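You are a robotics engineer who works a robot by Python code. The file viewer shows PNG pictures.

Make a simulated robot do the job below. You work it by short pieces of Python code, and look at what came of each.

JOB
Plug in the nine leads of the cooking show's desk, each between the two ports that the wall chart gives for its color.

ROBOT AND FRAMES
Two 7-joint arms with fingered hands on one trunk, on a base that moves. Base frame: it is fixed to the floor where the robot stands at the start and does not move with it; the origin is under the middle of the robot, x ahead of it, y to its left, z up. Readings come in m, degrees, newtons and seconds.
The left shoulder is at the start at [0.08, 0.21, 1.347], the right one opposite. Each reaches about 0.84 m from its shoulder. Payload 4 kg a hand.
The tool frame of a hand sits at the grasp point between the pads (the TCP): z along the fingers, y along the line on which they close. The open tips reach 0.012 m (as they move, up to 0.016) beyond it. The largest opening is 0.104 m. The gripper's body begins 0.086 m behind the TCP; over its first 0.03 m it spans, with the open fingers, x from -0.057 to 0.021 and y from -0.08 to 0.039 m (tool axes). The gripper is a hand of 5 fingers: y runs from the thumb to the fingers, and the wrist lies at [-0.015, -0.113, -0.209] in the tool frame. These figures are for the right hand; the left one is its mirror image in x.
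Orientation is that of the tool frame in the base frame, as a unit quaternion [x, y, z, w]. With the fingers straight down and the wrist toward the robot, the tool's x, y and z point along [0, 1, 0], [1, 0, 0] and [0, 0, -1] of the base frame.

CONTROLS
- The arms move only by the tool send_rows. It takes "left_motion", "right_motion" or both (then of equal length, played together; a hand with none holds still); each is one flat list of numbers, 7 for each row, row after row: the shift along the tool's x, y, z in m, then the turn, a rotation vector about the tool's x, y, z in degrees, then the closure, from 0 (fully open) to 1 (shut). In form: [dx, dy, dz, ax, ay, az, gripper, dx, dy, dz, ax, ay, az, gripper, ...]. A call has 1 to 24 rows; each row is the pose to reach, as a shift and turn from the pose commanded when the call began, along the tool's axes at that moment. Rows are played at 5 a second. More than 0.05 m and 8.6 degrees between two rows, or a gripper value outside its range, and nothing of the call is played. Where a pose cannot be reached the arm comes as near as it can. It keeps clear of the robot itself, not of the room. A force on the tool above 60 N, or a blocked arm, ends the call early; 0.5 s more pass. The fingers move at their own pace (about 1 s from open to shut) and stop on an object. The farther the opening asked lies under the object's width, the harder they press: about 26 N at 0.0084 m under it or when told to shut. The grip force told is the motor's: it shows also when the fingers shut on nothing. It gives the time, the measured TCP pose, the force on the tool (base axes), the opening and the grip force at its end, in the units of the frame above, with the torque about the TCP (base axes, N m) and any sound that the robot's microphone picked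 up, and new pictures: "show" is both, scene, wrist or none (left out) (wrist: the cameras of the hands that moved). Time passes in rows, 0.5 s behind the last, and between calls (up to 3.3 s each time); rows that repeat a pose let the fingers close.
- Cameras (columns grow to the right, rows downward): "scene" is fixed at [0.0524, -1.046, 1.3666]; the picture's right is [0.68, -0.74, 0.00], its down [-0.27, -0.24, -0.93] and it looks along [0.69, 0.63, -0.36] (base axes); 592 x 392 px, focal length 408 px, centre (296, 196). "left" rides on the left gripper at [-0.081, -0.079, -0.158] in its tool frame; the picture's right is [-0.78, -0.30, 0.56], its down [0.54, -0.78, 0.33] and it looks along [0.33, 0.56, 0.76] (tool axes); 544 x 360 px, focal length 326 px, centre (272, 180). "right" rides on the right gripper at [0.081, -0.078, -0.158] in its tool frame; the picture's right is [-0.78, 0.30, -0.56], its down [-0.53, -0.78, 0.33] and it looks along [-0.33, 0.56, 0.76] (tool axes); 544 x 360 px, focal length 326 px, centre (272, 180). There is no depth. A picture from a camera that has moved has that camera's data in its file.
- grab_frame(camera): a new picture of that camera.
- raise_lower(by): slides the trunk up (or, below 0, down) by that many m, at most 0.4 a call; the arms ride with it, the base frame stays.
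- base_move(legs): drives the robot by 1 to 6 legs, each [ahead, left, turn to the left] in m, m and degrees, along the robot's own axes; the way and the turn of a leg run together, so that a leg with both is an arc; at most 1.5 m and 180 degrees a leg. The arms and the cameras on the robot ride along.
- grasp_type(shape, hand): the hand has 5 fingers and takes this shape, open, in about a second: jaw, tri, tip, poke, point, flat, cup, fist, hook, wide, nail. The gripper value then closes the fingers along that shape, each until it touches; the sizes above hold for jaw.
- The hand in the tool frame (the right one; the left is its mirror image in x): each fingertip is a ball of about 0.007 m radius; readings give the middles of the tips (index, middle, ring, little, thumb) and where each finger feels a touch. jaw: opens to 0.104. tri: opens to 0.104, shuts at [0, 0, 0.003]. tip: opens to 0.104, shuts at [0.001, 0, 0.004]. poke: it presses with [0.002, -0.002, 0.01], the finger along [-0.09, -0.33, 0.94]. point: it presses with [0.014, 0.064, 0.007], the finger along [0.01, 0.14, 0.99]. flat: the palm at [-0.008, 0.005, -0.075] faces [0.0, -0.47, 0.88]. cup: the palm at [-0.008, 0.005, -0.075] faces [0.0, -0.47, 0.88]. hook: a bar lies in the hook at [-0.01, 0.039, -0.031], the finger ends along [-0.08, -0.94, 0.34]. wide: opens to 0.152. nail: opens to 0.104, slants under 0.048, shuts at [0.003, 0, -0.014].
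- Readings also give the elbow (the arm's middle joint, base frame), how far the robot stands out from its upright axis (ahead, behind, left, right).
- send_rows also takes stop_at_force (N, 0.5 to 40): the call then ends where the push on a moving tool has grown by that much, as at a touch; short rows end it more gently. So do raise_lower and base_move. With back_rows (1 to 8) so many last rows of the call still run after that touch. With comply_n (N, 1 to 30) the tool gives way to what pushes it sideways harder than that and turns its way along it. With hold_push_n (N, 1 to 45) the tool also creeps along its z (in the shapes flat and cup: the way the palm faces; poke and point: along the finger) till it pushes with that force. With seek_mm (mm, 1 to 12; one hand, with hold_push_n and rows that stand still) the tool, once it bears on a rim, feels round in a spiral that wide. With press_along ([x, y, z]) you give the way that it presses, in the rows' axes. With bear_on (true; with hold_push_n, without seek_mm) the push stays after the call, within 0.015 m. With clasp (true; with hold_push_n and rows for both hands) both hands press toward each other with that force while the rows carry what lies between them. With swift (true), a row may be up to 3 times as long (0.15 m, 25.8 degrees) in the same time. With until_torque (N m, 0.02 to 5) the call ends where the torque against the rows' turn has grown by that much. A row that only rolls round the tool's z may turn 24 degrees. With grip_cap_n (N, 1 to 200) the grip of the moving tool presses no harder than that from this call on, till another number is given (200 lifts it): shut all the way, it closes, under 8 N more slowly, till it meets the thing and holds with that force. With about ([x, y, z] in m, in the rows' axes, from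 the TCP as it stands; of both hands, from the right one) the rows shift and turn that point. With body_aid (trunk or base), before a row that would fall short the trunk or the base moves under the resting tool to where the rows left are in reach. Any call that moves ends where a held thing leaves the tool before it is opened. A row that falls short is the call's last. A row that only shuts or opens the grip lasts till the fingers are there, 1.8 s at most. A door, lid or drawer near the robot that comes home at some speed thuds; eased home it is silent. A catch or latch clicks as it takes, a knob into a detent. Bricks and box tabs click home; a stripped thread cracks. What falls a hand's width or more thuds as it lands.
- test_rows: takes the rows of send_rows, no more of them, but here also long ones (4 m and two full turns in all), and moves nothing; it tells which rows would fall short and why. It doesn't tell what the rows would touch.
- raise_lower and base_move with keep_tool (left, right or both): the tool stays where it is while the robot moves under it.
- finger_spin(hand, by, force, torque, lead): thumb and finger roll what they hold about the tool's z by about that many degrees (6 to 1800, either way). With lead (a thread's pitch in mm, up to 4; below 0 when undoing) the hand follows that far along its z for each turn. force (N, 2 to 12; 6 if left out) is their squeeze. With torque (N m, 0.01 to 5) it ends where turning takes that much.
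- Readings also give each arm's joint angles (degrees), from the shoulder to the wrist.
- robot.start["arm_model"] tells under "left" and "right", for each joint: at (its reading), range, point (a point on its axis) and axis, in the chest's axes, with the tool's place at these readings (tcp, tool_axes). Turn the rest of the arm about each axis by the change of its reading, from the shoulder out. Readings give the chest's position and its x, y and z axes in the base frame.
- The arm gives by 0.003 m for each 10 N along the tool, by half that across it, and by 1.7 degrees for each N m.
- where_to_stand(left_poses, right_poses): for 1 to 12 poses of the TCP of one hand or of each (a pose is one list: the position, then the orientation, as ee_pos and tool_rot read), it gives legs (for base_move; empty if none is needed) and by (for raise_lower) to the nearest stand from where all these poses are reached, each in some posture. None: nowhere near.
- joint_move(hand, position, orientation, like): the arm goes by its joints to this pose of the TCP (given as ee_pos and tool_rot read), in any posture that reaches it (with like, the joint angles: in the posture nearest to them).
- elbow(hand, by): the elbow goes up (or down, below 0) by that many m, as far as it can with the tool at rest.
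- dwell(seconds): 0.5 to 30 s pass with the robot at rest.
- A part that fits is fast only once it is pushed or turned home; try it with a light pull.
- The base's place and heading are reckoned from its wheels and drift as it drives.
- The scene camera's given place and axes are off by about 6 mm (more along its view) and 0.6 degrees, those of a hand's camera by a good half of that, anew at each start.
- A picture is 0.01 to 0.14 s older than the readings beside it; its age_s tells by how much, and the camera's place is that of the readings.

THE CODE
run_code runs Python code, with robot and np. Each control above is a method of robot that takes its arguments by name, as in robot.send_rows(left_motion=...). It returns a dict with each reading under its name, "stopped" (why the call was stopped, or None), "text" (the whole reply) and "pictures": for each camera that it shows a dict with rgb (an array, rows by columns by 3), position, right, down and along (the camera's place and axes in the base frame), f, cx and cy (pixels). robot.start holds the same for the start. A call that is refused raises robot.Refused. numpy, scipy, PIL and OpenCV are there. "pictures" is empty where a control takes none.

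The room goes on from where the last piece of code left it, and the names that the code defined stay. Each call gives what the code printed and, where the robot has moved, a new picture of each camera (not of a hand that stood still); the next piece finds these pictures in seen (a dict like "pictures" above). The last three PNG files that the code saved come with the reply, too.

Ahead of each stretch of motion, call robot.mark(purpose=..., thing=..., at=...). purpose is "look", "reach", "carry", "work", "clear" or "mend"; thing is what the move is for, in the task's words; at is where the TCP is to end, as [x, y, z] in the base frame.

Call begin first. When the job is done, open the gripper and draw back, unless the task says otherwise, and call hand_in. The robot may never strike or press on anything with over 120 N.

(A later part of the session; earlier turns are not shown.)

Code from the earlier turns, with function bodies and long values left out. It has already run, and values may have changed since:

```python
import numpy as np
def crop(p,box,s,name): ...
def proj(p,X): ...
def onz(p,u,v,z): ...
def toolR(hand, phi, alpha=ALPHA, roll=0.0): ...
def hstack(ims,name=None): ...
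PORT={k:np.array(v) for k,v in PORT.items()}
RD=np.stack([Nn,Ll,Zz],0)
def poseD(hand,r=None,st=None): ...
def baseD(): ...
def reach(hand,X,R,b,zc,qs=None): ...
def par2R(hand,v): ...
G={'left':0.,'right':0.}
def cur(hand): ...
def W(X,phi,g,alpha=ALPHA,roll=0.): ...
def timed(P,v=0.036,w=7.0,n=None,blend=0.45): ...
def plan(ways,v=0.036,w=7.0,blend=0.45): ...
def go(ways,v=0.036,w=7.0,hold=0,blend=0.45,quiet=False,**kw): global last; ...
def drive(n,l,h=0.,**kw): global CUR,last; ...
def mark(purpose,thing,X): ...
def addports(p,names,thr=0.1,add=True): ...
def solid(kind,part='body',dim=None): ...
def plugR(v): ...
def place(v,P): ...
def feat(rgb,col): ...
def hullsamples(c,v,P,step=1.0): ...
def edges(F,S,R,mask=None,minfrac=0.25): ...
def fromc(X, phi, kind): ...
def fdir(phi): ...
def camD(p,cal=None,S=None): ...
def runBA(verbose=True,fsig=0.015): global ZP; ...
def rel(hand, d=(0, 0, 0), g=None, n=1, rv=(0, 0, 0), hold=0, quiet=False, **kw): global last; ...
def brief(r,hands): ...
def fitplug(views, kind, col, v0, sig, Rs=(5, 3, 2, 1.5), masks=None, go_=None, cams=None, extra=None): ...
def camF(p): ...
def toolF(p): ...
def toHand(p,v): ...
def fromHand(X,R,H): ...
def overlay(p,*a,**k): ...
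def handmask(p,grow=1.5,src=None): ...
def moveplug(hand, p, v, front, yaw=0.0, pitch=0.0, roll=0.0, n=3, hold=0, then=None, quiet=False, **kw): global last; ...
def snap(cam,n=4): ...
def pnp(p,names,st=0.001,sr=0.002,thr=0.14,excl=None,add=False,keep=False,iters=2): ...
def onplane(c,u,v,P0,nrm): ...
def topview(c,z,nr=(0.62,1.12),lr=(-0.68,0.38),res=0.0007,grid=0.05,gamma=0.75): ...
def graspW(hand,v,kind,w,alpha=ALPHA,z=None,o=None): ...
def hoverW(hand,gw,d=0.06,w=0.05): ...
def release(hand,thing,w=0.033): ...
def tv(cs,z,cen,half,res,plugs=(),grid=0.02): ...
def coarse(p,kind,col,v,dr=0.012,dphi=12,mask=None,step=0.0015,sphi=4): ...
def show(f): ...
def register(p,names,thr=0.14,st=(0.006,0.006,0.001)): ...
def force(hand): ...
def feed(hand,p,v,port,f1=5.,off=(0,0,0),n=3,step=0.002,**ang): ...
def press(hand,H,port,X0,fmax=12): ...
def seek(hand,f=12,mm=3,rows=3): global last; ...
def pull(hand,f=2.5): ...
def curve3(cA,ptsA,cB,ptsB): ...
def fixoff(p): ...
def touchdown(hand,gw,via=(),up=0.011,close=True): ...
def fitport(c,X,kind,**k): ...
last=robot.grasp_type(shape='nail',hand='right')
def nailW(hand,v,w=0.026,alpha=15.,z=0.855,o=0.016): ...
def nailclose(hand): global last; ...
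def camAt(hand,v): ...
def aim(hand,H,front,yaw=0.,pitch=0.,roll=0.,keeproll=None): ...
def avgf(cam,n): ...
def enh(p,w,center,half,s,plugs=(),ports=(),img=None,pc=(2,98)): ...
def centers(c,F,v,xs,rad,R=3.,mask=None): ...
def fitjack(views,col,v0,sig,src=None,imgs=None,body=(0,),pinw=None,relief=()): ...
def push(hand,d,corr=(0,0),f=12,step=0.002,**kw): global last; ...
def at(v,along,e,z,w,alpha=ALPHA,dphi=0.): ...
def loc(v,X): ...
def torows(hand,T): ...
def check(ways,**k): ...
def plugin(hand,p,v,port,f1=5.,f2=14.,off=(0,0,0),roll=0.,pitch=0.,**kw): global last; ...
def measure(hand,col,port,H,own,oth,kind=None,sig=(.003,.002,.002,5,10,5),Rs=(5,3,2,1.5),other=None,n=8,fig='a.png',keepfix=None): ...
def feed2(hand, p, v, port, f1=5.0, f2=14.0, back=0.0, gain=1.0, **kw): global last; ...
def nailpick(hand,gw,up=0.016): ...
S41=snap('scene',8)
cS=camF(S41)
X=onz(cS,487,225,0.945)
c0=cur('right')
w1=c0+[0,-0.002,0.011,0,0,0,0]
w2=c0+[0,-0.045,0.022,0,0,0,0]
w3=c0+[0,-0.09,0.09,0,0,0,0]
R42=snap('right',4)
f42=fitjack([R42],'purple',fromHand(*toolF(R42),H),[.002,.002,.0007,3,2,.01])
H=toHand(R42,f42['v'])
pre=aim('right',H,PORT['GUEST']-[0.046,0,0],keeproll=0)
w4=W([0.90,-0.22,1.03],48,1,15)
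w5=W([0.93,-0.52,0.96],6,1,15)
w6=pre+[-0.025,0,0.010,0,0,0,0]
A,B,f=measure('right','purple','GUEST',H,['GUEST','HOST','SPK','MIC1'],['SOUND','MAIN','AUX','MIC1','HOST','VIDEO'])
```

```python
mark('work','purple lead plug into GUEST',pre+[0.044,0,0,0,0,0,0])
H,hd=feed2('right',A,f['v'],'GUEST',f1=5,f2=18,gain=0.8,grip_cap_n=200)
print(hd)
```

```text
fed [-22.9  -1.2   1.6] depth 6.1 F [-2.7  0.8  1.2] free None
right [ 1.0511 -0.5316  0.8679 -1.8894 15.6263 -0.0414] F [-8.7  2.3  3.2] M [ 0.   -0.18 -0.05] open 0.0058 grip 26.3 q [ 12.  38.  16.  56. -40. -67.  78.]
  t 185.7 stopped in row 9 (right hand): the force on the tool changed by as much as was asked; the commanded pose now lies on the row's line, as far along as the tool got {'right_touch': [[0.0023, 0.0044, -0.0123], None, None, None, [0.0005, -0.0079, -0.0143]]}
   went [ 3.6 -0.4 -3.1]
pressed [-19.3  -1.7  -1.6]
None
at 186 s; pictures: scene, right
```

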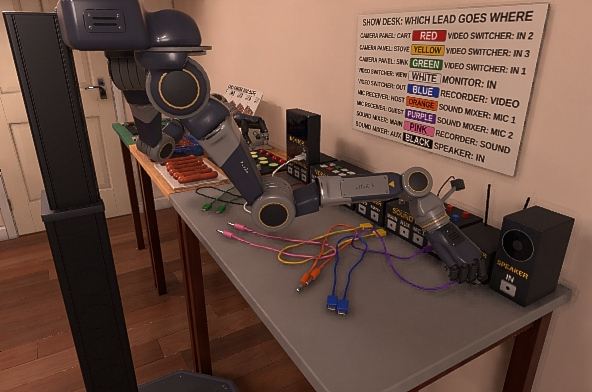

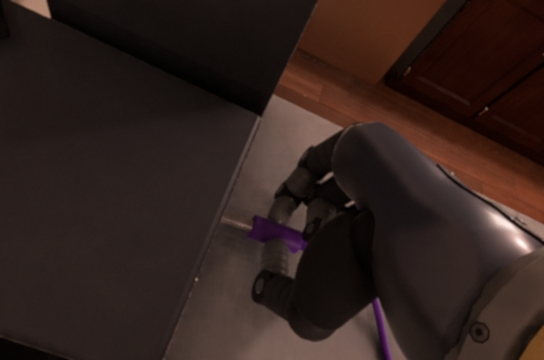

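```python
A0=A
A,B,f=measure('right','purple','GUEST',H,['SPK'],['SOUND','MAIN','AUX','MIC1','HOST','VIDEO'],keepfix=A0['fix'],sig=(.005,.002,.002))
print(toHand(A,f['v'])[0],H[0])
hstack([overlay(B,[],center=PORT['GUEST']-[0.02,0,0],half=(28,20),s=20,gamma=0.55,ports=['GUEST'])],'b.png')
```

```text
pnp right [] dropped [('SPK', 0.0)] fix [0. 0. 0.] [0. 0. 0.] res []
pnp left [('SOUND', 0.08), ('MAIN', 0.09), ('AUX', 0.07), ('MIC1', 0.08), ('HOST', 0.14), ('VIDEO', 0.1)] dropped [] fix [-0.1  0.4 -0.4] [-0.02  0.03 -0.01] res [0.08 0.17 0.03 0.09 0.18 0.03]
[ 0.  -0.1  0.1  0.1  0.2 -0.5 -0.2  0.1  0.2  0.1 -0.  -0. ]
[ 1.0651 -0.5287  0.8845  3.5574  1.7629  0.2413] med 0.19 n 53 bias [-0.] sd [0.2 0.2 0.4] [0.6 0.9 0. ]
pred [ 1.068  -0.5297  0.8838 -1.5383 -0.3178  0.2413]  tip-port mm [10.   2.6  1.3]
[ 0.0161 -0.004  -0.0125] [ 0.0187 -0.0032 -0.011 ]
at 186 s; pictures: a.png, b.png
```

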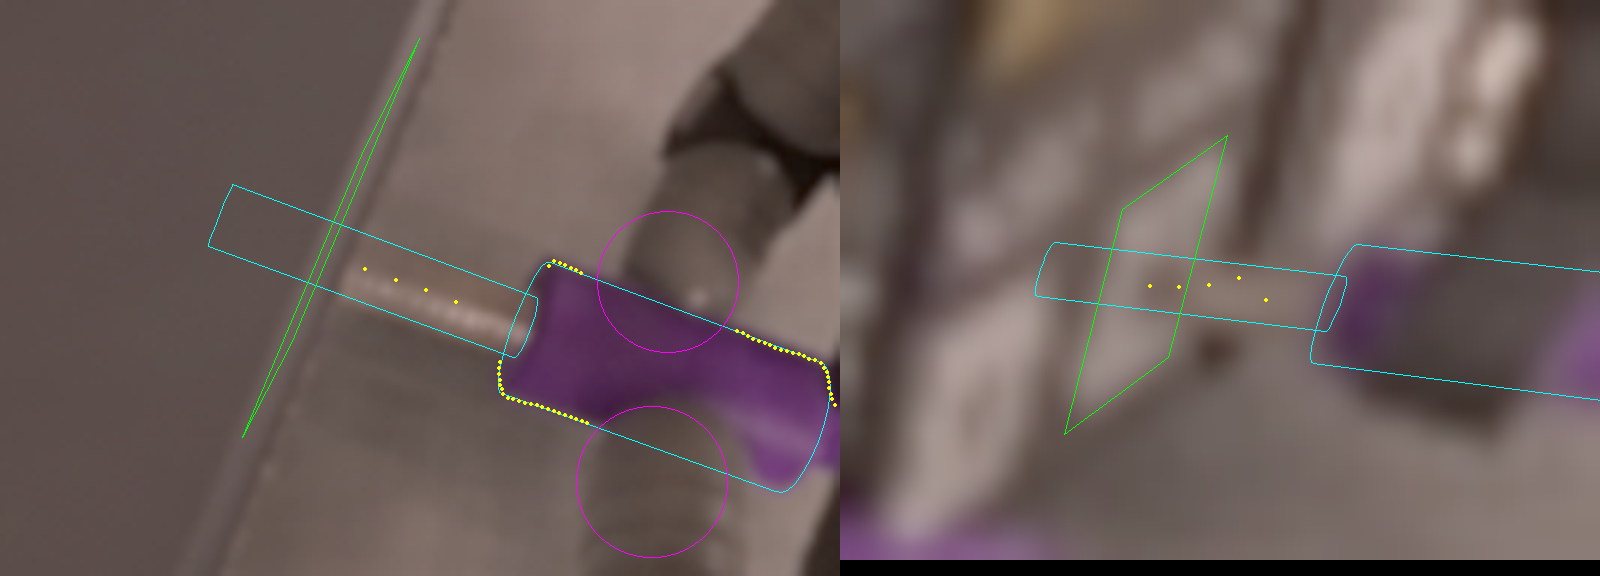

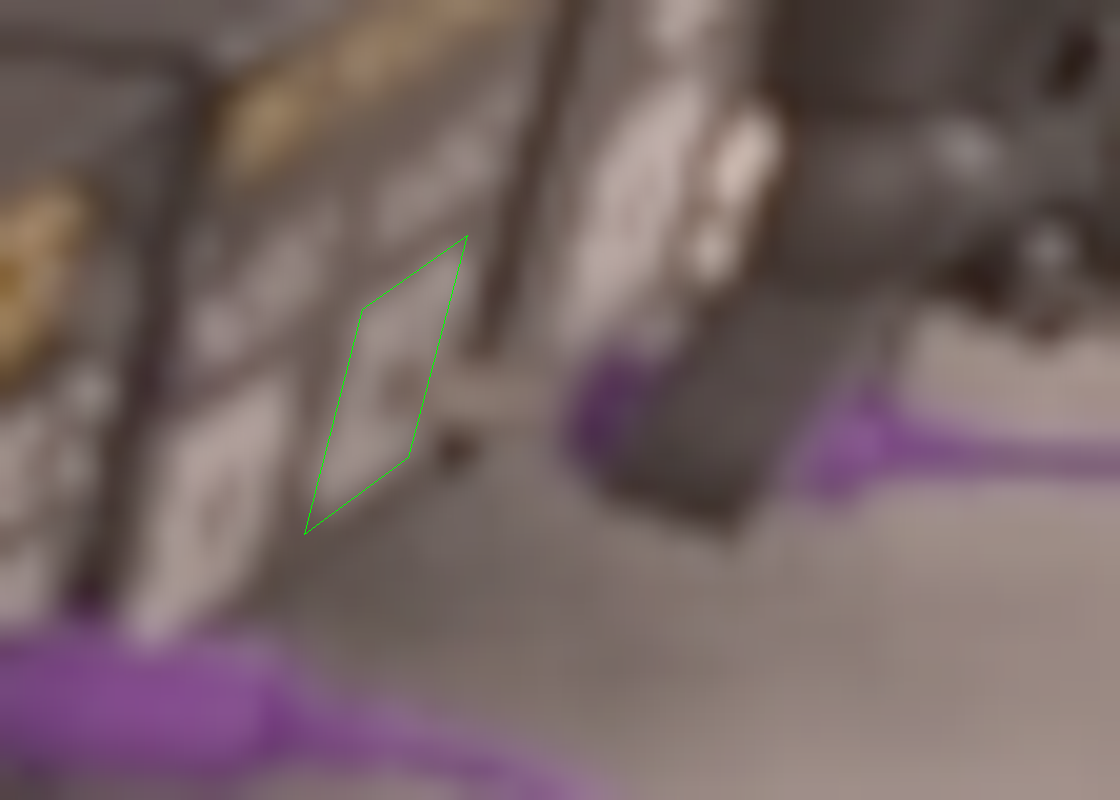

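```python
rel('right',(-0.002,0.0015,0.0018),n=2,hold=2)
A,B,f=measure('right','purple','GUEST',toHand(A,f['v']),['SPK'],['SOUND','MAIN','AUX','MIC1','HOST','VIDEO'],sig=(.005,.002,.002))
print(toHand(A,f['v'])[0])
```

```text
right [ 1.0517 -0.5311  0.8693 -1.874  15.6074  0.0706] F [-5.2  1.3  0.6] M [ 0.01 -0.06 -0.02] open 0.0056 grip 25.7 q [ 12.  38.  16.  57. -40. -67.  78.]
  t 186.5  {'left_mean force': [-0.08, -0.22, -0.04], 'right_mean force': [-5.68, 2.7, 0.15], 'right_touch': [[0.0029, 0.0048, -0.0132], None, None, None, [0.0014, -0.0068, -0.0139]]}
pnp right [] dropped [('SPK', 0.01)] fix [0. 0. 0.] [0. 0. 0.] res []
pnp left [('SOUND', 0.08), ('MAIN', 0.09), ('AUX', 0.07), ('MIC1', 0.09), ('HOST', 0.14), ('VIDEO', 0.1)] dropped [] fix [-0.7 -0.2 -0.2] [-0.05  0.05 -0.01] res [0.08 0.11 0.03 0.11 0.14 0.1 ]
[-0.2  0.1  0.   0.  -0.3 -0.4 -0.6  0.1  0.3  0.5  0.1  0.1  0.1]
[ 1.0628 -0.5292  0.8849  3.4171  1.7305  0.2925] med 0.26 n 67 bias [0.01] sd [0.2 0.2 0.4] [0.6 0.9 0. ]
pred [ 1.0642 -0.5282  0.887   3.5194  1.6665  0.2925]  tip-port mm [7.7 2.  1.6]
[ 0.0141 -0.0029 -0.0108]
at 187 s; pictures: scene, a.png
```

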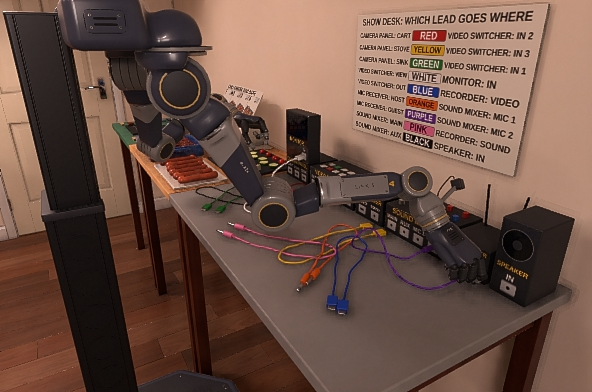

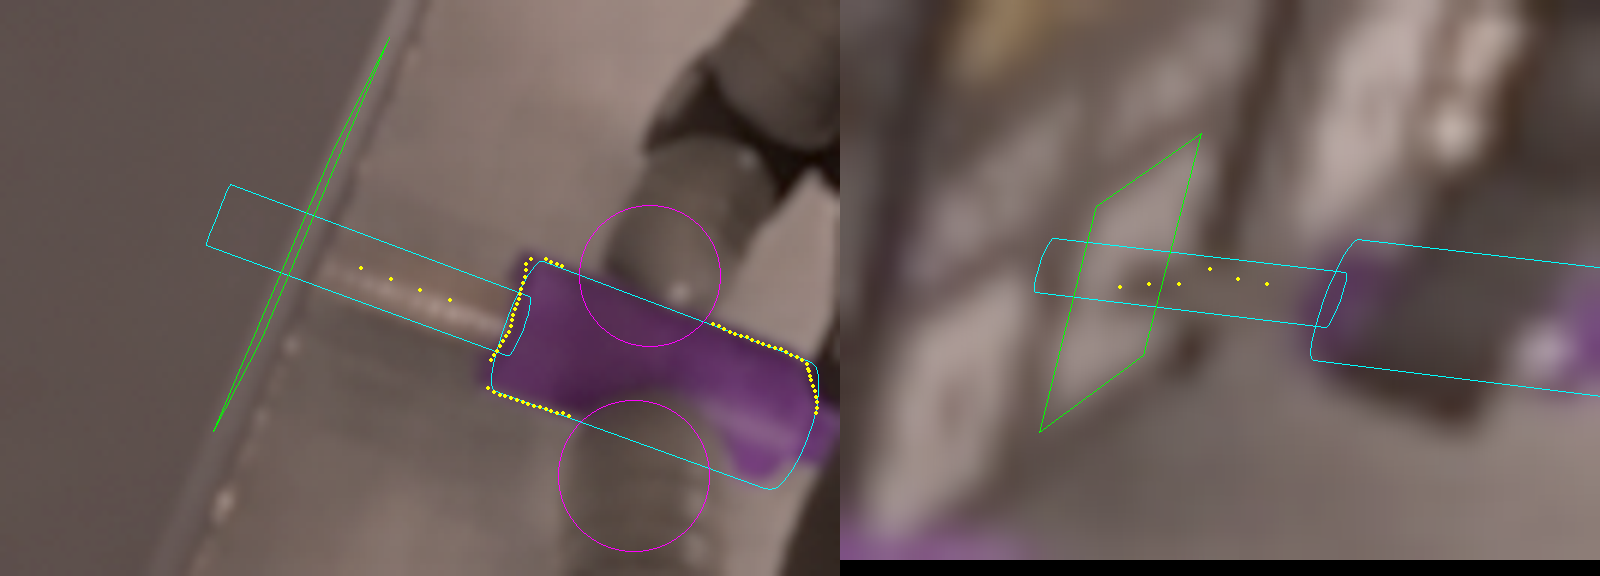

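```python
v=f['v'].copy();d=PORT['GUEST'][0]+0.003-v[0];piv=place(v,np.array([d,0,0]));print(piv)
H=moveplug('right',A,v,piv-[d+0.0005,0,0],yaw=-0.5,pitch=0.3,roll=v[5],n=3,hold=2)
A,B,f=measure('right','purple','GUEST',H,['SPK'],['SOUND','MAIN','AUX','MIC1','HOST','VIDEO'],sig=(.005,.002,.002))
print(toHand(A,f['v'])[0])
```

```text
[ 1.0879 -0.5277  0.8856]
right [ 1.0502 -0.5287  0.8713 -5.9427 14.0371  0.1884] F [-2.1 -0.6 -0.7] M [ 0.01 -0.03  0.02] open 0.0052 grip 25.9 q [ 11.  40.  16.  54. -43. -70.  82.]
  t 187.9  {'left_mean force': [0.06, -0.14, -0.05], 'right_mean force': [-2.72, 0.62, -0.05], 'right_touch': [[0.003, 0.0058, -0.0113], None, None, None, [0.0009, -0.0088, -0.014]]}
pnp right [] dropped [('SPK', 11.52)] fix [0. 0. 0.] [0. 0. 0.] res []
pnp left [('SOUND', 0.08), ('MAIN', 0.09), ('AUX', 0.07), ('MIC1', 0.09), ('HOST', 0.15), ('VIDEO', 0.1)] dropped [] fix [-0.6 -0.1 -0.2] [-0.06  0.05 -0.02] res [0.06 0.12 0.13 0.16 0.17 0.1 ]
[-0.3  0.1  0.4 -0.2  0.2  0.1 -0.2 -0.2  0.4 -0.1 -0.   0.1]
[ 1.0635 -0.5283  0.8842 -1.2629 -1.1513  0.4307] med 0.19 n 66 bias [-0.12] sd [0.2 0.2 0.4] [0.6 0.8 0. ]
pred [ 1.0631 -0.5282  0.8842 -0.5601  0.3217  0.4307]  tip-port mm [ 8.5  0.5 -0.5]
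[ 0.0146 -0.0029 -0.0107]
at 188 s; pictures: scene, right, a.png
```

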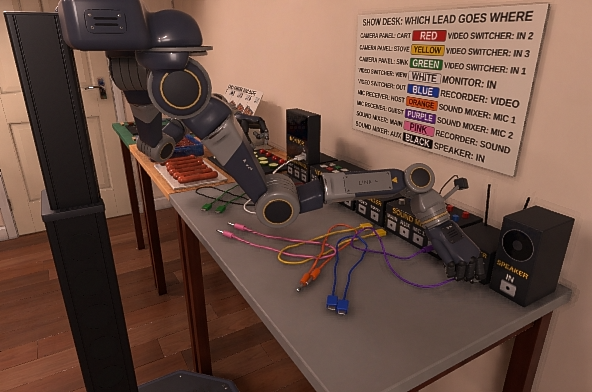

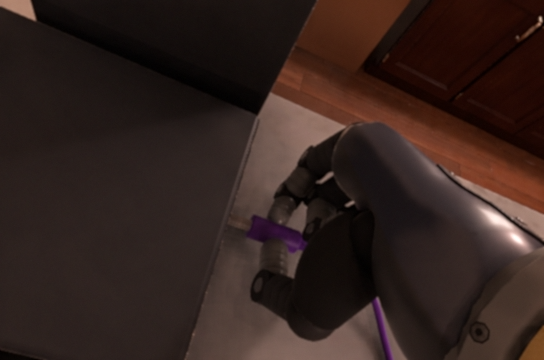

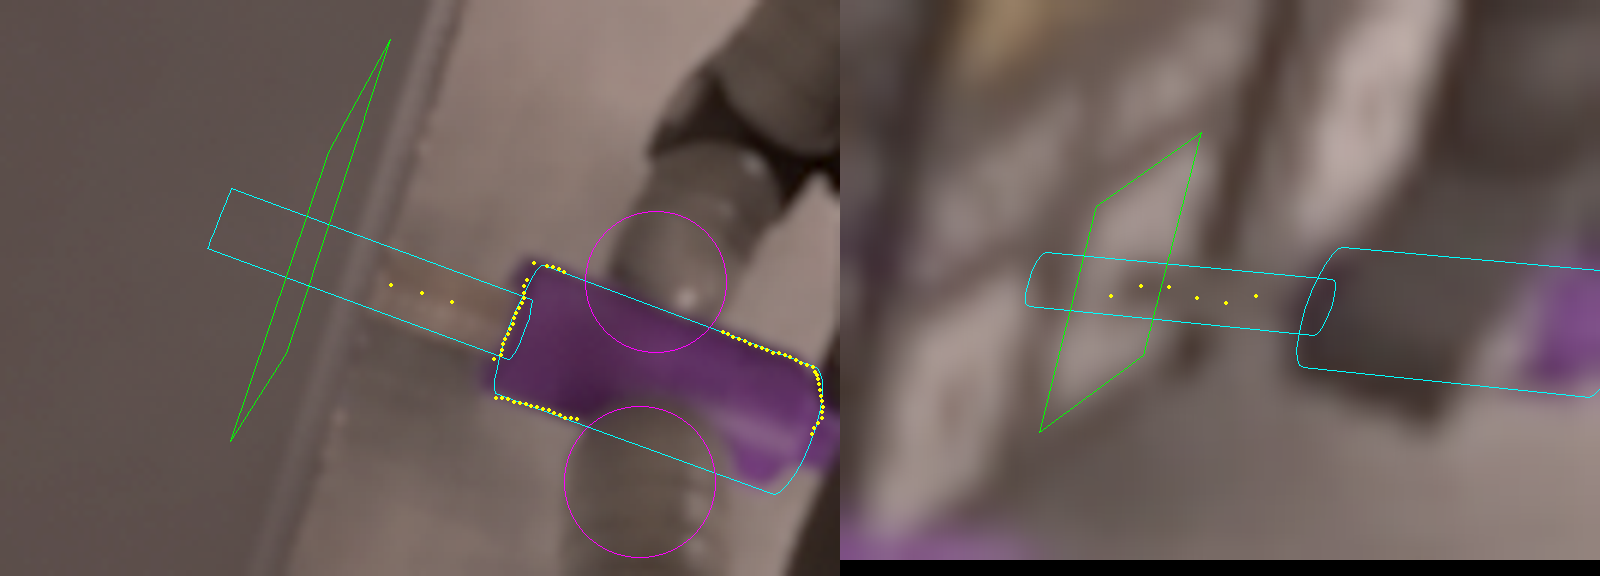

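```python
hd=push('right',0.0215+0.012,(0,0),f=18,step=0.0025);print(hd)
```

```text
right [ 1.0622 -0.5297  0.8701 -6.0898 13.746  -0.0898] F [-7.   1.2  2.3] M [ 0.01 -0.06 -0.02] open 0.0051 grip 26.0 q [ 11.  42.  15.  50. -44. -70.  84.]
  t 190.6 stopped in row 11 (right hand): the force on the tool changed by as much as was asked; the commanded pose now lies on the row's line, as far along as the tool got {'right_touch': [[0.0037, 0.0048, -0.013], None, None, None, [-0.0004, -0.0074, -0.014]]}
   went [11.9 -1.  -1.2]
None
at 191 s; pictures: scene, right
```

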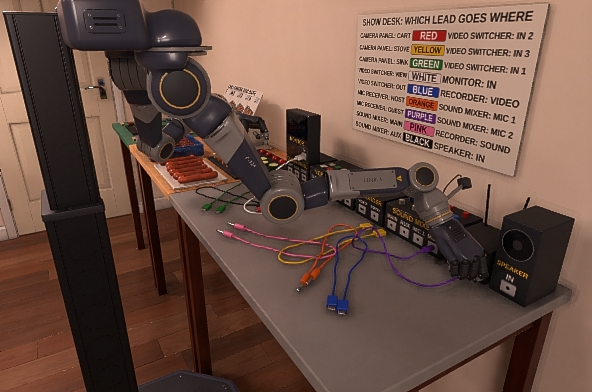

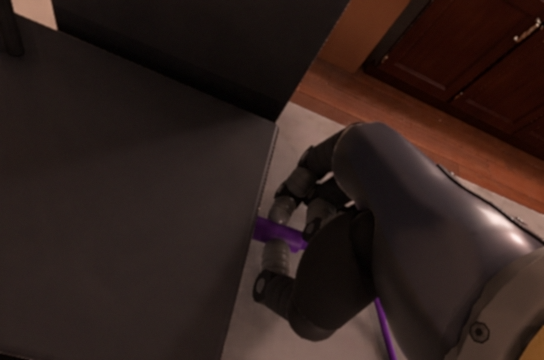

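```python
A=snap('right',8);B=snap('left',12);pnp(B,['SOUND','MAIN','AUX','MIC1','HOST','VIDEO'],thr=0.16)
v=fromHand(*toolF(A),H);print(v)
f=fitplug([A],'j','purple',v,[.004,.002,.0005,5,1,.01],Rs=(4,2.5,1.5));show(f);print(toHand(A,f['v'])[0])
hstack([overlay(A,[('j',f['v'])],center=f['v'][:3],half=(70,48),s=6,pts=f['pts'][0],ports=['GUEST'],gamma=0.55),overlay(B,[('j',f['v'])],center=PORT['GUEST']-[0.02,0,0],half=(22,15),s=18,gamma=0.55,ports=['GUEST'])],'a.png')
print(last['text'])
```

```text
pnp left [('SOUND', 0.08), ('MAIN', 0.09), ('AUX', 0.08), ('MIC1', 0.08), ('HOST', 0.14), ('VIDEO', 0.1)] dropped [] fix [-0.4  0.1 -0.3] [-0.06  0.04 -0.04] res [0.05 0.2  0.21 0.13 0.37 0.1 ]
[ 1.0726 -0.5297  0.8843 -0.7941  0.0921  0.2453]
[ 1.0702 -0.5301  0.8844 -1.7928  0.247   0.2453] med 0.15 n 60 bias [0.37] sd [0.2 0.2 0.5] [1.2 1.  0. ]
[ 0.0118 -0.0022 -0.0115]
t: 190.6
left_ee_pos: [1.0017, -0.0047, 1.008]
left_tool_rot: [0.887, 0.31, -0.213, 0.267]
left_wrist_force: [0.0, -0.1, 0.1]
left_moment: [-0.01, 0.01, -0.03]
left_opening: 0.0308
left_grip_force: 0.0
left_shape: tip
left_fingertips: [[-0.0018, 0.0231, 0.0038], [0.0092, -0.0037, -0.0466], [0.0249, -0.0073, -0.0562], [0.0366, -0.0079, -0.0628], [-0.0004, -0.0246, 0.0024]]
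left_joint angles: [65.7, 38.9, -37.3, 71.3, 89.0, -93.0, -40.9]
left_elbow: [0.6958, 0.1483, 1.0408]
right_ee_pos: [0.8715, -0.8028, 0.8701]
right_tool_rot: [0.972, -0.201, 0.117, 0.025]
right_wrist_force: [-6.4, 3.1, 2.3]
right_moment: [-0.01, -0.06, -0.02]
right_opening: 0.0051
right_grip_force: 26.0
right_shape: nail
right_fingertips: [[0.0038, 0.0081, -0.0131], [-0.0094, -0.0013, -0.0584], [-0.0254, -0.0042, -0.0651], [-0.0364, -0.0065, -0.0716], [-0.0009, -0.0124, -0.0163]]
right_touch: [[0.0037, 0.0048, -0.013], -, -, -, [-0.0004, -0.0074, -0.014]]
right_joint angles: [11.3, 42.0, 15.3, 50.0, -43.9, -69.8, 83.7]
right_elbow: [0.6287, -0.4784, 1.0458]
right joints allow a turn about the tool's z of: [40.0, -150.0]
trunk travel left (down, up): [-0.657, 0.183]
robot x, y, heading: [0.4463, -0.1664, -17.4]
stands out: [0.6, 0.27, 0.571, 0.533]
chest position: [0.4501, -0.1657, 1.2811]
chest axes: [[0.9545, -0.2982, -0.0011], [0.2982, 0.9545, -0.0009], [0.0013, 0.0005, 1.0]]
stopped in row 11 (right hand): the force on the tool changed by as much as was asked; the commanded pose now lies on the row's line, as far along as the tool got
at 191 s; pictures: a.png
```

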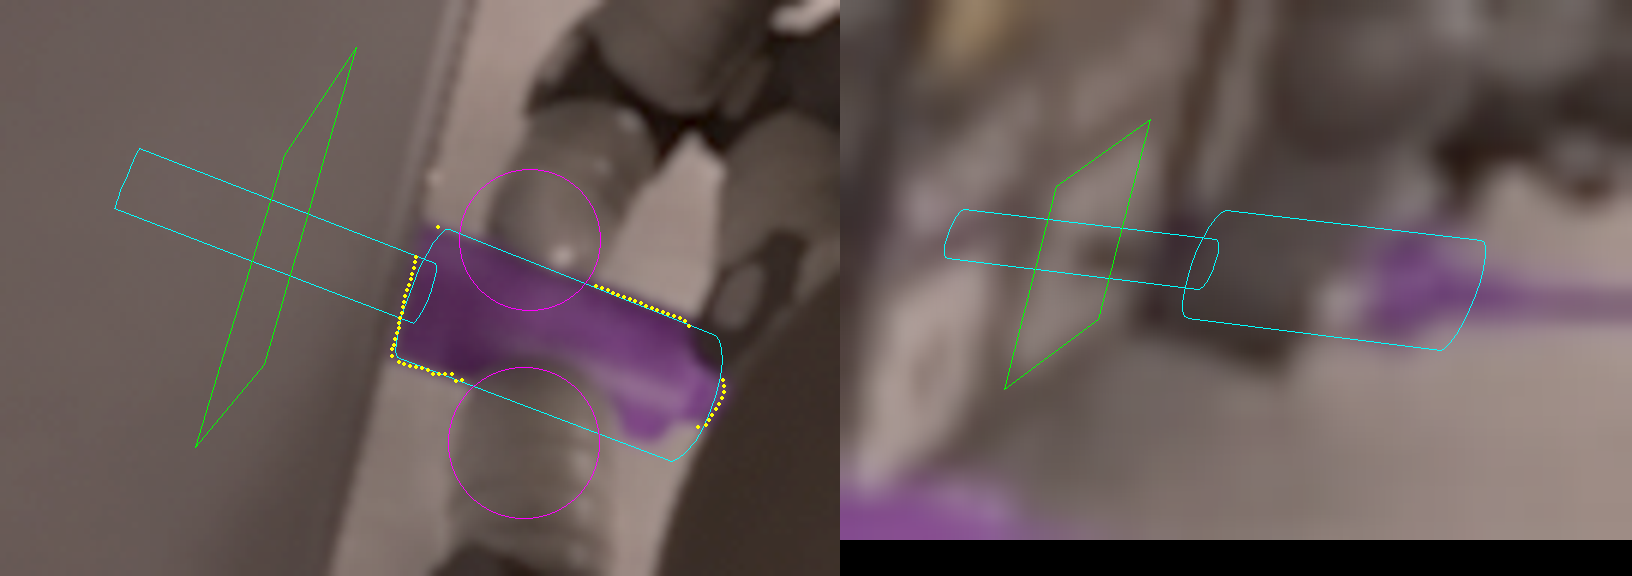

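```python
def press(hand,dmax,step=0.004,fmax=24,k=0.0005,ff=(0,0.1),**kw):
    # press along +n in short steps, steering out the side force, till the snap
    global last
    X0=poseD(hand)[0];s=0
    while s<dmax:
        F=force(hand);c=np.clip(F[1:]*k,-0.0018,0.0018)+np.array(ff)*step
        rel(hand,(step,c[0],c[1]),n=1,quiet=True,**kw);s+=step;F=force(hand)
        print('  s',round(s*1e3),'corr',np.round(c*1e3,1),'went',np.round((poseD(hand)[0]-X0)*1e3,1),'F',np.round(F,1),'M',np.round(RD@last[hand+'_moment'],2),last[hand+'_opening'],last.get('heard'),last['stopped'])
        if last.get('heard') or last['stopped'] or -F[0]>fmax: break
    return last.get('heard')
hd=press('right',0.024,step=0.0035,fmax=21)
```

```text
s 4 corr [0.5 1.5] went [ 0.5 -0.2  0.4] F [-12.4   2.9   1.1] M [-0.02 -0.15 -0.02] 0.0051 None None
  s 7 corr [1.5 0.9] went [5.2 0.8 0.7] F [-8.9 -1.5 -1.2] M [ 0.   -0.11 -0.1 ] 0.005 None None
  s 10 corr [-0.7 -0.2] went [7.2 1.1 0.9] F [-9.7 -0.5 -0.6] M [ 0.01 -0.09 -0.09] 0.0048 snap None
at 192 s; pictures: scene, right
```

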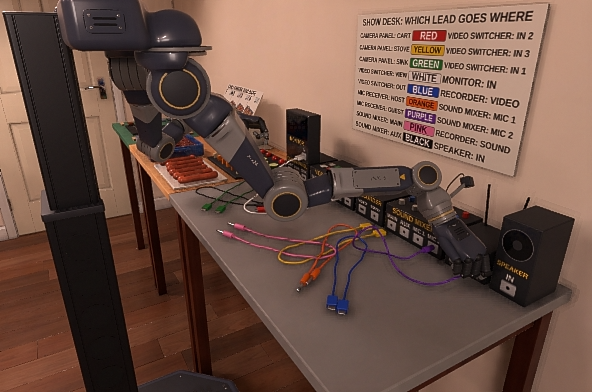

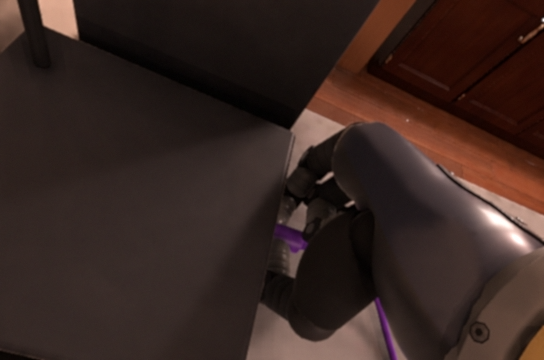

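```python
ok=pull('right');print(ok)
if ok:
    release('right','purple lead plug in GUEST',0.028)
    brief(last,['right'])
```

```text
pull from -9.7 to [ 0.2 -1.4 -0.9] moved mm -1.1 stopped None
True
right [ 1.0682 -0.5278  0.8715 -5.5827 14.1438  0.167 ] F [ 0.6 -1.  -0.3] M [-0.02  0.03  0.02] open 0.0289 grip 0.0 q [ 11.  43.  15.  49. -44. -69.  84.]
  t 195.3  {'left_mean force': [-0.11, 0.18, 0.05], 'right_mean force': [-0.1, -0.34, -0.09]}
at 195 s; pictures: scene, right
```

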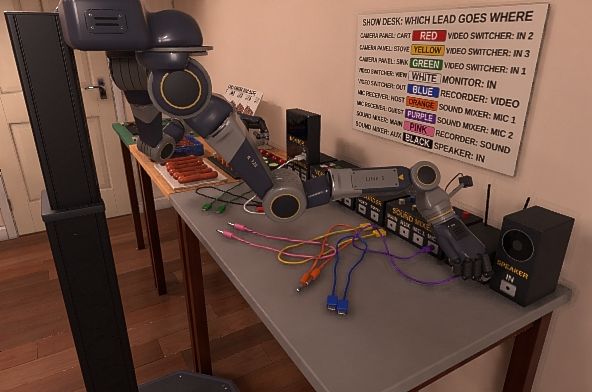

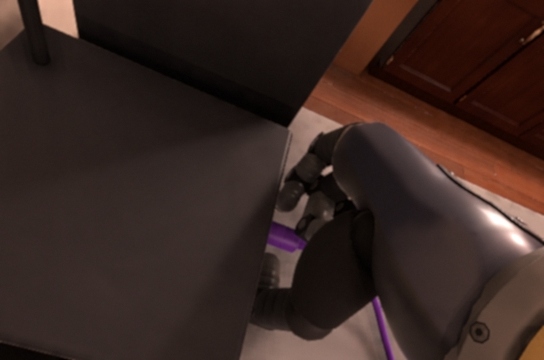

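```python
import time
T={}
def add(name,hand,X,phi,al): T[name]=(hand,np.array(X),toolR(hand,phi,al))
add('redL','left',(0.835,0.025,0.873),-195,30);add('grnL','left',(0.71,0.148,0.873),-145,30);add('grn2L','left',(0.74,0.108,0.873),-145,30)
for k in ('CART','STOVE'): add(k+'_L','left',PORT[k]-[0.018,0,-0.007],0,35)
for k in ('SINK','IN1','IN3','OUT','VIDEO'): add(k+'_L','left',PORT[k]-[0.018,0,-0.007],0,30)
add('yelL','left',(1.04,-0.255,0.873),0,30);add('bluL','left',(0.775,-0.47,0.873),-137,30);add('orgL','left',(0.77,-0.35,0.855),-145,15);add('blkL','left',(0.87,0.05,0.855),-65,15)
for k in ('AUX','MIC1','HOST','SPK'): add(k+'_L','left',PORT[k]-[0.016,0,0.013],0,15)
add('orgR','right',(0.77,-0.35,0.855),215,15);add('pnkR','right',(0.71,-0.05,0.855),110,15);add('blkR','right',(0.87,0.05,0.855),-65,15)
for k in ('SOUND','MAIN','AUX','MIC1','HOST','SPK'): add(k+'_R','right',PORT[k]-[0.016,0,0.013],0,15)
t0=time.time();r=reach('left',*T['redL'][1:],baseD(),1.283);print(r,time.time()-t0)
```

```text
(array([  23.2198,   42.4043,  -62.2703,   60.938 ,   80.3733, -101.4   ,  -64.2327]), np.float64(2.6283026763792096e-16), np.float64(13.599964218329433), array([0.7179, 0.255 , 1.0556])) 0.04943227767944336
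at 195 s; pictures: none, as the robot has not moved
```

```python
def marg(name,b,zc=1.283):
    h,X,R=T[name];q,e,m,el=reach(h,X,R,b,zc)
    return (int(m) if e<5e-4 else -int(e*1000)-1),el[2]
for b in [(0.467,-0.048,0),(0.46,-0.15,0),(0.46,-0.15,20),(0.46,-0.30,0),(0.46,-0.30,20),(0.46,-0.30,-20),(0.45,-0.37,0),(0.45,-0.37,-25),(0.45,-0.37,25)]:
    print(b,' '.join('%s:%d%s'%(k,*(lambda r:(r[0],'*' if r[1]<0.96 else ''))(marg(k,b))) for k in T if marg(k,b)[0]>-10))
```

```text
(0.467, -0.048, 0) redL:13 grnL:18 grn2L:6 CART_L:54 STOVE_L:49 SINK_L:42 IN1_L:38 IN3_L:34 OUT_L:24 bluL:22 orgL:57 blkL:38 orgR:12 pnkR:27 SOUND_R:27 MAIN_R:30 AUX_R:33 MIC1_R:36 HOST_R:46 SPK_R:34
(0.46, -0.15, 0) redL:11 CART_L:64 STOVE_L:59 SINK_L:50 IN1_L:45 IN3_L:39 OUT_L:34 VIDEO_L:32 bluL:57 orgL:53 blkL:35 orgR:11 pnkR:39 SOUND_R:20 MAIN_R:27 AUX_R:28 MIC1_R:31 HOST_R:38 SPK_R:47
(0.46, -0.15, 20) redL:7 grnL:1 grn2L:4 CART_L:43 STOVE_L:47 SINK_L:44 IN1_L:43 IN3_L:33 OUT_L:9 bluL:36 orgL:56 blkL:48 pnkR:31 SOUND_R:22 MAIN_R:24 AUX_R:26 MIC1_R:28 HOST_R:38 SPK_R:51
(0.46, -0.3, 0) redL:4 CART_L:46 STOVE_L:55 SINK_L:59 IN1_L:57 IN3_L:49 OUT_L:42 VIDEO_L:38 yelL:32 bluL:52 orgL:43 blkL:43 orgR:11 pnkR:43 AUX_R:5 MIC1_R:25 HOST_R:29 SPK_R:37
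(0.46, -0.3, 20) redL:2 grnL:4 grn2L:7 CART_L:17 STOVE_L:30 SINK_L:34 IN1_L:41 IN3_L:44 OUT_L:40 VIDEO_L:31 yelL:6 bluL:54 orgL:42 blkL:51 pnkR:39 SOUND_R:7 MAIN_R:21 AUX_R:22 MIC1_R:22 HOST_R:26 SPK_R:36
(0.46, -0.3, -20) CART_L:55 STOVE_L:65 SINK_L:64 IN1_L:58 IN3_L:49 OUT_L:39 VIDEO_L:34 yelL:29 bluL:44 orgL:32 blkL:40 AUX_L:25 MIC1_L:23 orgR:19 pnkR:50 SPK_R:20
(0.45, -0.37, 0) CART_L:22 STOVE_L:38 SINK_L:46 IN1_L:56 IN3_L:56 OUT_L:48 VIDEO_L:43 yelL:36 bluL:45 orgL:36 blkL:43 AUX_L:17 orgR:18 pnkR:47 HOST_R:28 SPK_R:33
(0.45, -0.37, -25) CART_L:34 STOVE_L:49 SINK_L:58 IN1_L:66 IN3_L:57 OUT_L:47 VIDEO_L:40 yelL:30 bluL:36 orgL:29 blkL:37 AUX_L:28 MIC1_L:27 HOST_L:17 orgR:21 pnkR:38
(0.45, -0.37, 25) grnL:0 grn2L:5 IN1_L:18 IN3_L:30 OUT_L:31 VIDEO_L:26 yelL:13 bluL:46 orgL:36 blkL:50 orgR:-3 pnkR:39 MAIN_R:18 AUX_R:21 MIC1_R:22 HOST_R:24 SPK_R:31
at 195 s; pictures: none, as the robot has not moved
```

```python
c0=cur('right')
lookR=W([0.84,-0.36,1.02],85,G['right'],25,0)
mark('clear','purple lead plug in GUEST',lookR)
ways={'right':[c0+[-0.012,0,0.035,0,0,0,0],c0+[-0.06,0.02,0.10,15,0,0,0],lookR]}
if check(ways): go(ways)
R43=snap('right',8);S43=snap('scene',8);L43=snap('left',8)
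pnp(R43,['VIDEO','SOUND','MAIN','AUX','MIC1','HOST','OUT'])
crop(R43,(0,0,544,360),2.5,'a.png');crop(S43,(170,130,570,340),3.5,'b.png');crop(L43,(0,0,544,360),2.5,'c.png')
```

```text
17 rows: ['every row is in reach']
right [ 0.8397 -0.3587  1.0234 85.0196 24.7028  0.1183] F [0.4 0.  0.2] M [ 0.    0.   -0.06] open 0.0289 grip 0.1 q [  26.   15.   25.  120.   40. -115.  -15.]
  t 199.0  
pnp right [('VIDEO', 0.09), ('SOUND', 0.09), ('MAIN', 0.08), ('AUX', 0.07), ('MIC1', 0.07), ('OUT', 0.08)] dropped [('HOST', 0.86)] fix [ 0.  -0.1  0.6] [-0.04 -0.05  0.02] res [0.07 0.03 0.02 0.07 0.17 0.06]
at 199 s; pictures: scene, right, a.png, b.png, c.png
```

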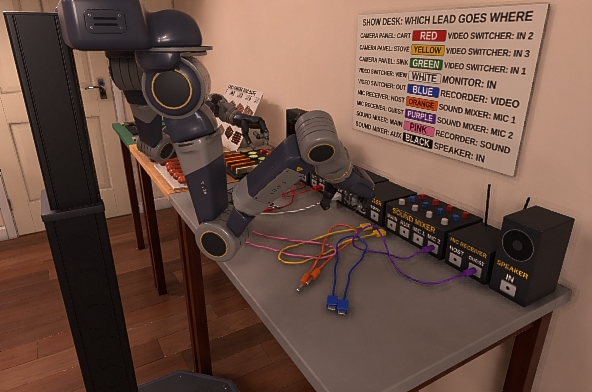

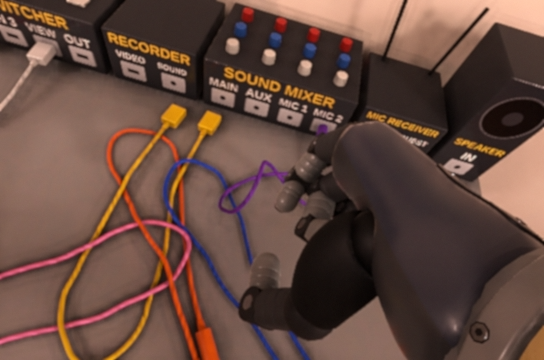

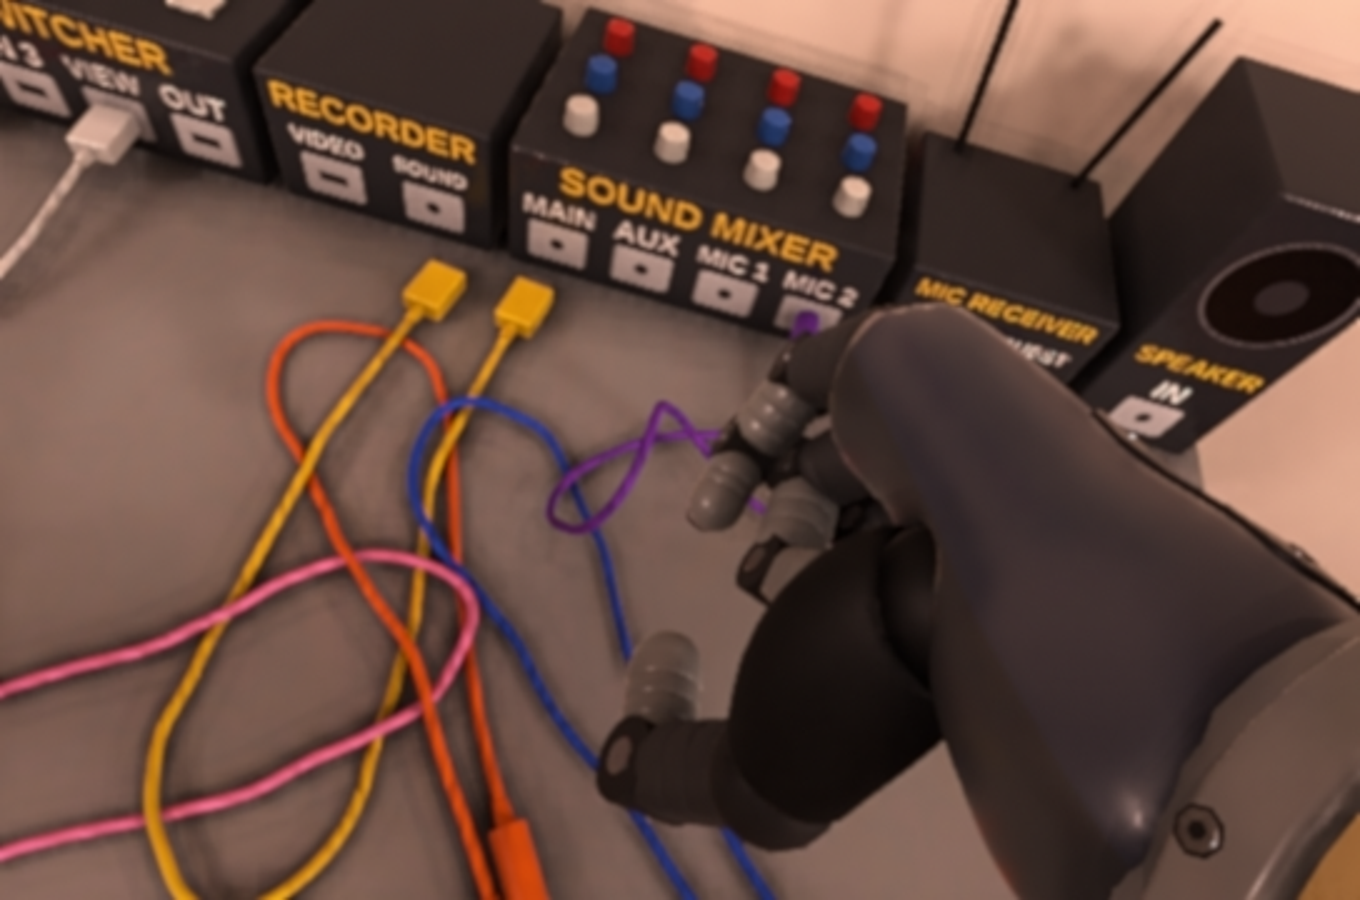

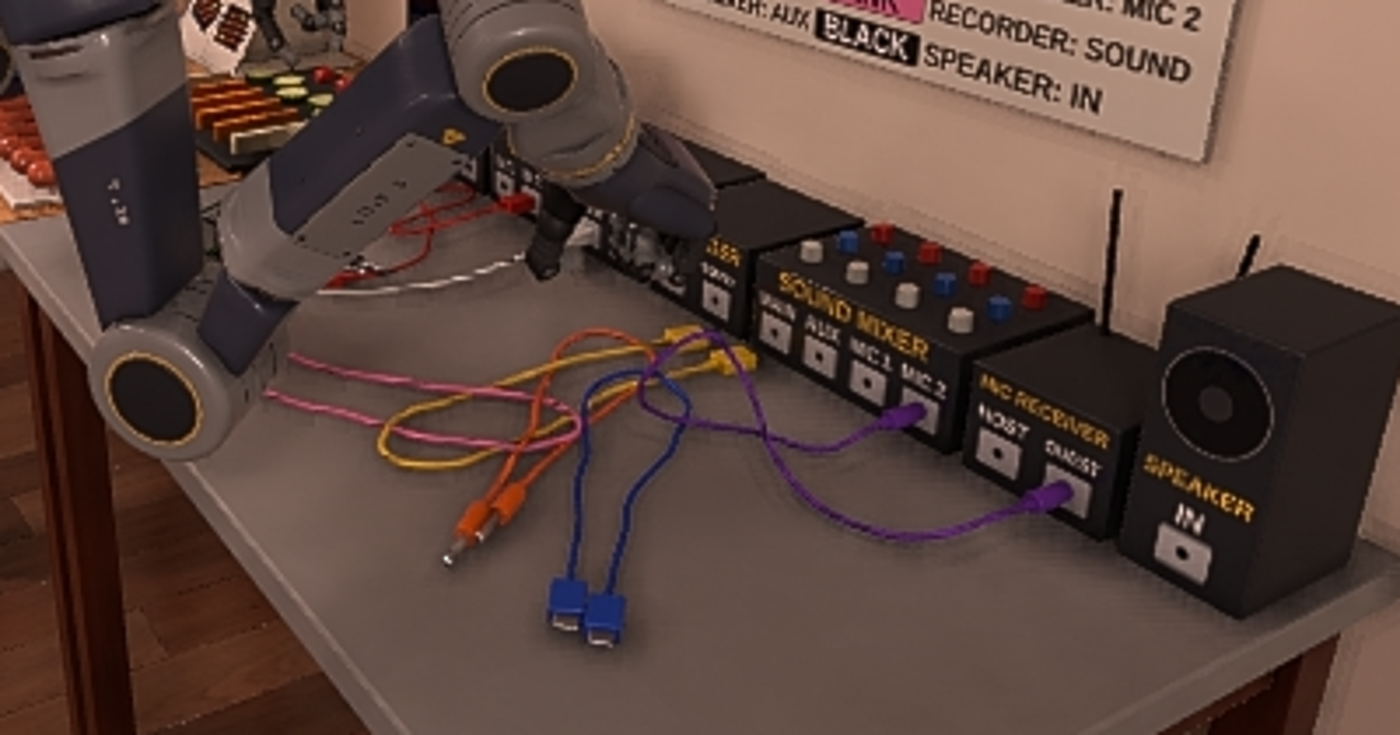

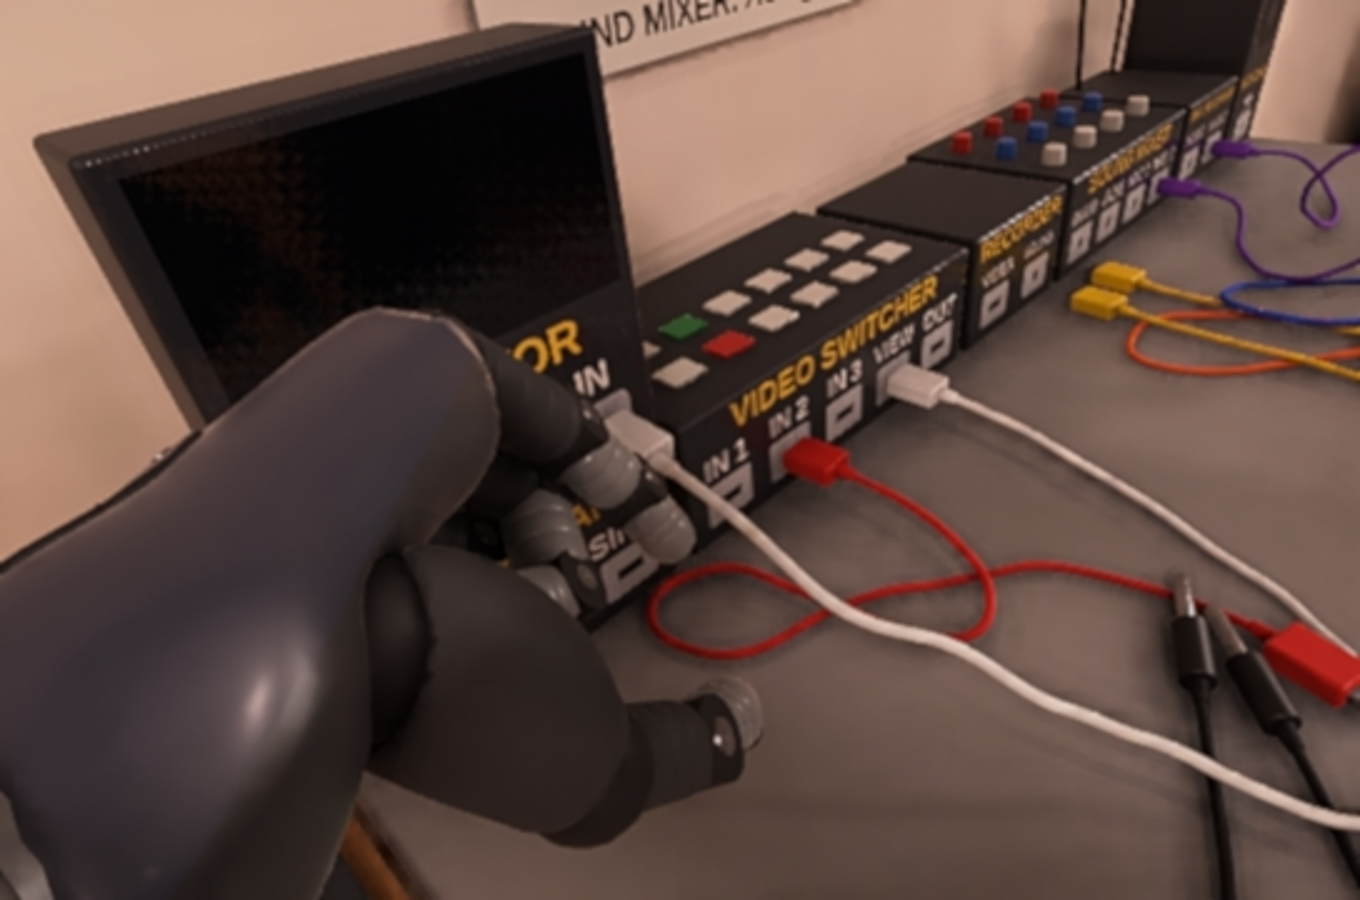

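```python
pnp(L43,['VIDEO','SOUND','MAIN','AUX','MIC1','IN1','IN3','OUT'])
pnp(R42,['IN1','IN3','SINK','STOVE'])
tv([camF(L43),camF(R42)],0.868,(0.87,0.05),0.11,0.0003).save('a.png')
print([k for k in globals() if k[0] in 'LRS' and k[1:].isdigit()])
```

```text
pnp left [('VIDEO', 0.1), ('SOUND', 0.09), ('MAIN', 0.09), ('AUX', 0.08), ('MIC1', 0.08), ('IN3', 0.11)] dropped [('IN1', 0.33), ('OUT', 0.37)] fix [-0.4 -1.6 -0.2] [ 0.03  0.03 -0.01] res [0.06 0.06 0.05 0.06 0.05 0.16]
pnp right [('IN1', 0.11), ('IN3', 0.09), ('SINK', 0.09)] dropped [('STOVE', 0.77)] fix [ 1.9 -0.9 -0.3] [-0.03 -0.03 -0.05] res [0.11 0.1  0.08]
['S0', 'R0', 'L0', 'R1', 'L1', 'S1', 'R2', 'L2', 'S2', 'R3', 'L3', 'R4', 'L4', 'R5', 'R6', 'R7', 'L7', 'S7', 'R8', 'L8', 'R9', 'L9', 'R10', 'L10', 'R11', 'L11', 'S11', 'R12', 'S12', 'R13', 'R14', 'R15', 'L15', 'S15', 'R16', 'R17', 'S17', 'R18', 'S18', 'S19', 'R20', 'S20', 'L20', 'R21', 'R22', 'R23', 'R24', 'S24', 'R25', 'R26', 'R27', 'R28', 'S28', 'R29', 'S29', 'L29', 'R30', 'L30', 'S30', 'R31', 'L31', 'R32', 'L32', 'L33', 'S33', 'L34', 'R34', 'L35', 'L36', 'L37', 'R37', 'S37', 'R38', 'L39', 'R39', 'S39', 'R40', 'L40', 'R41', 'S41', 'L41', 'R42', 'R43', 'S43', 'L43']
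at 199 s; pictures: a.png
```

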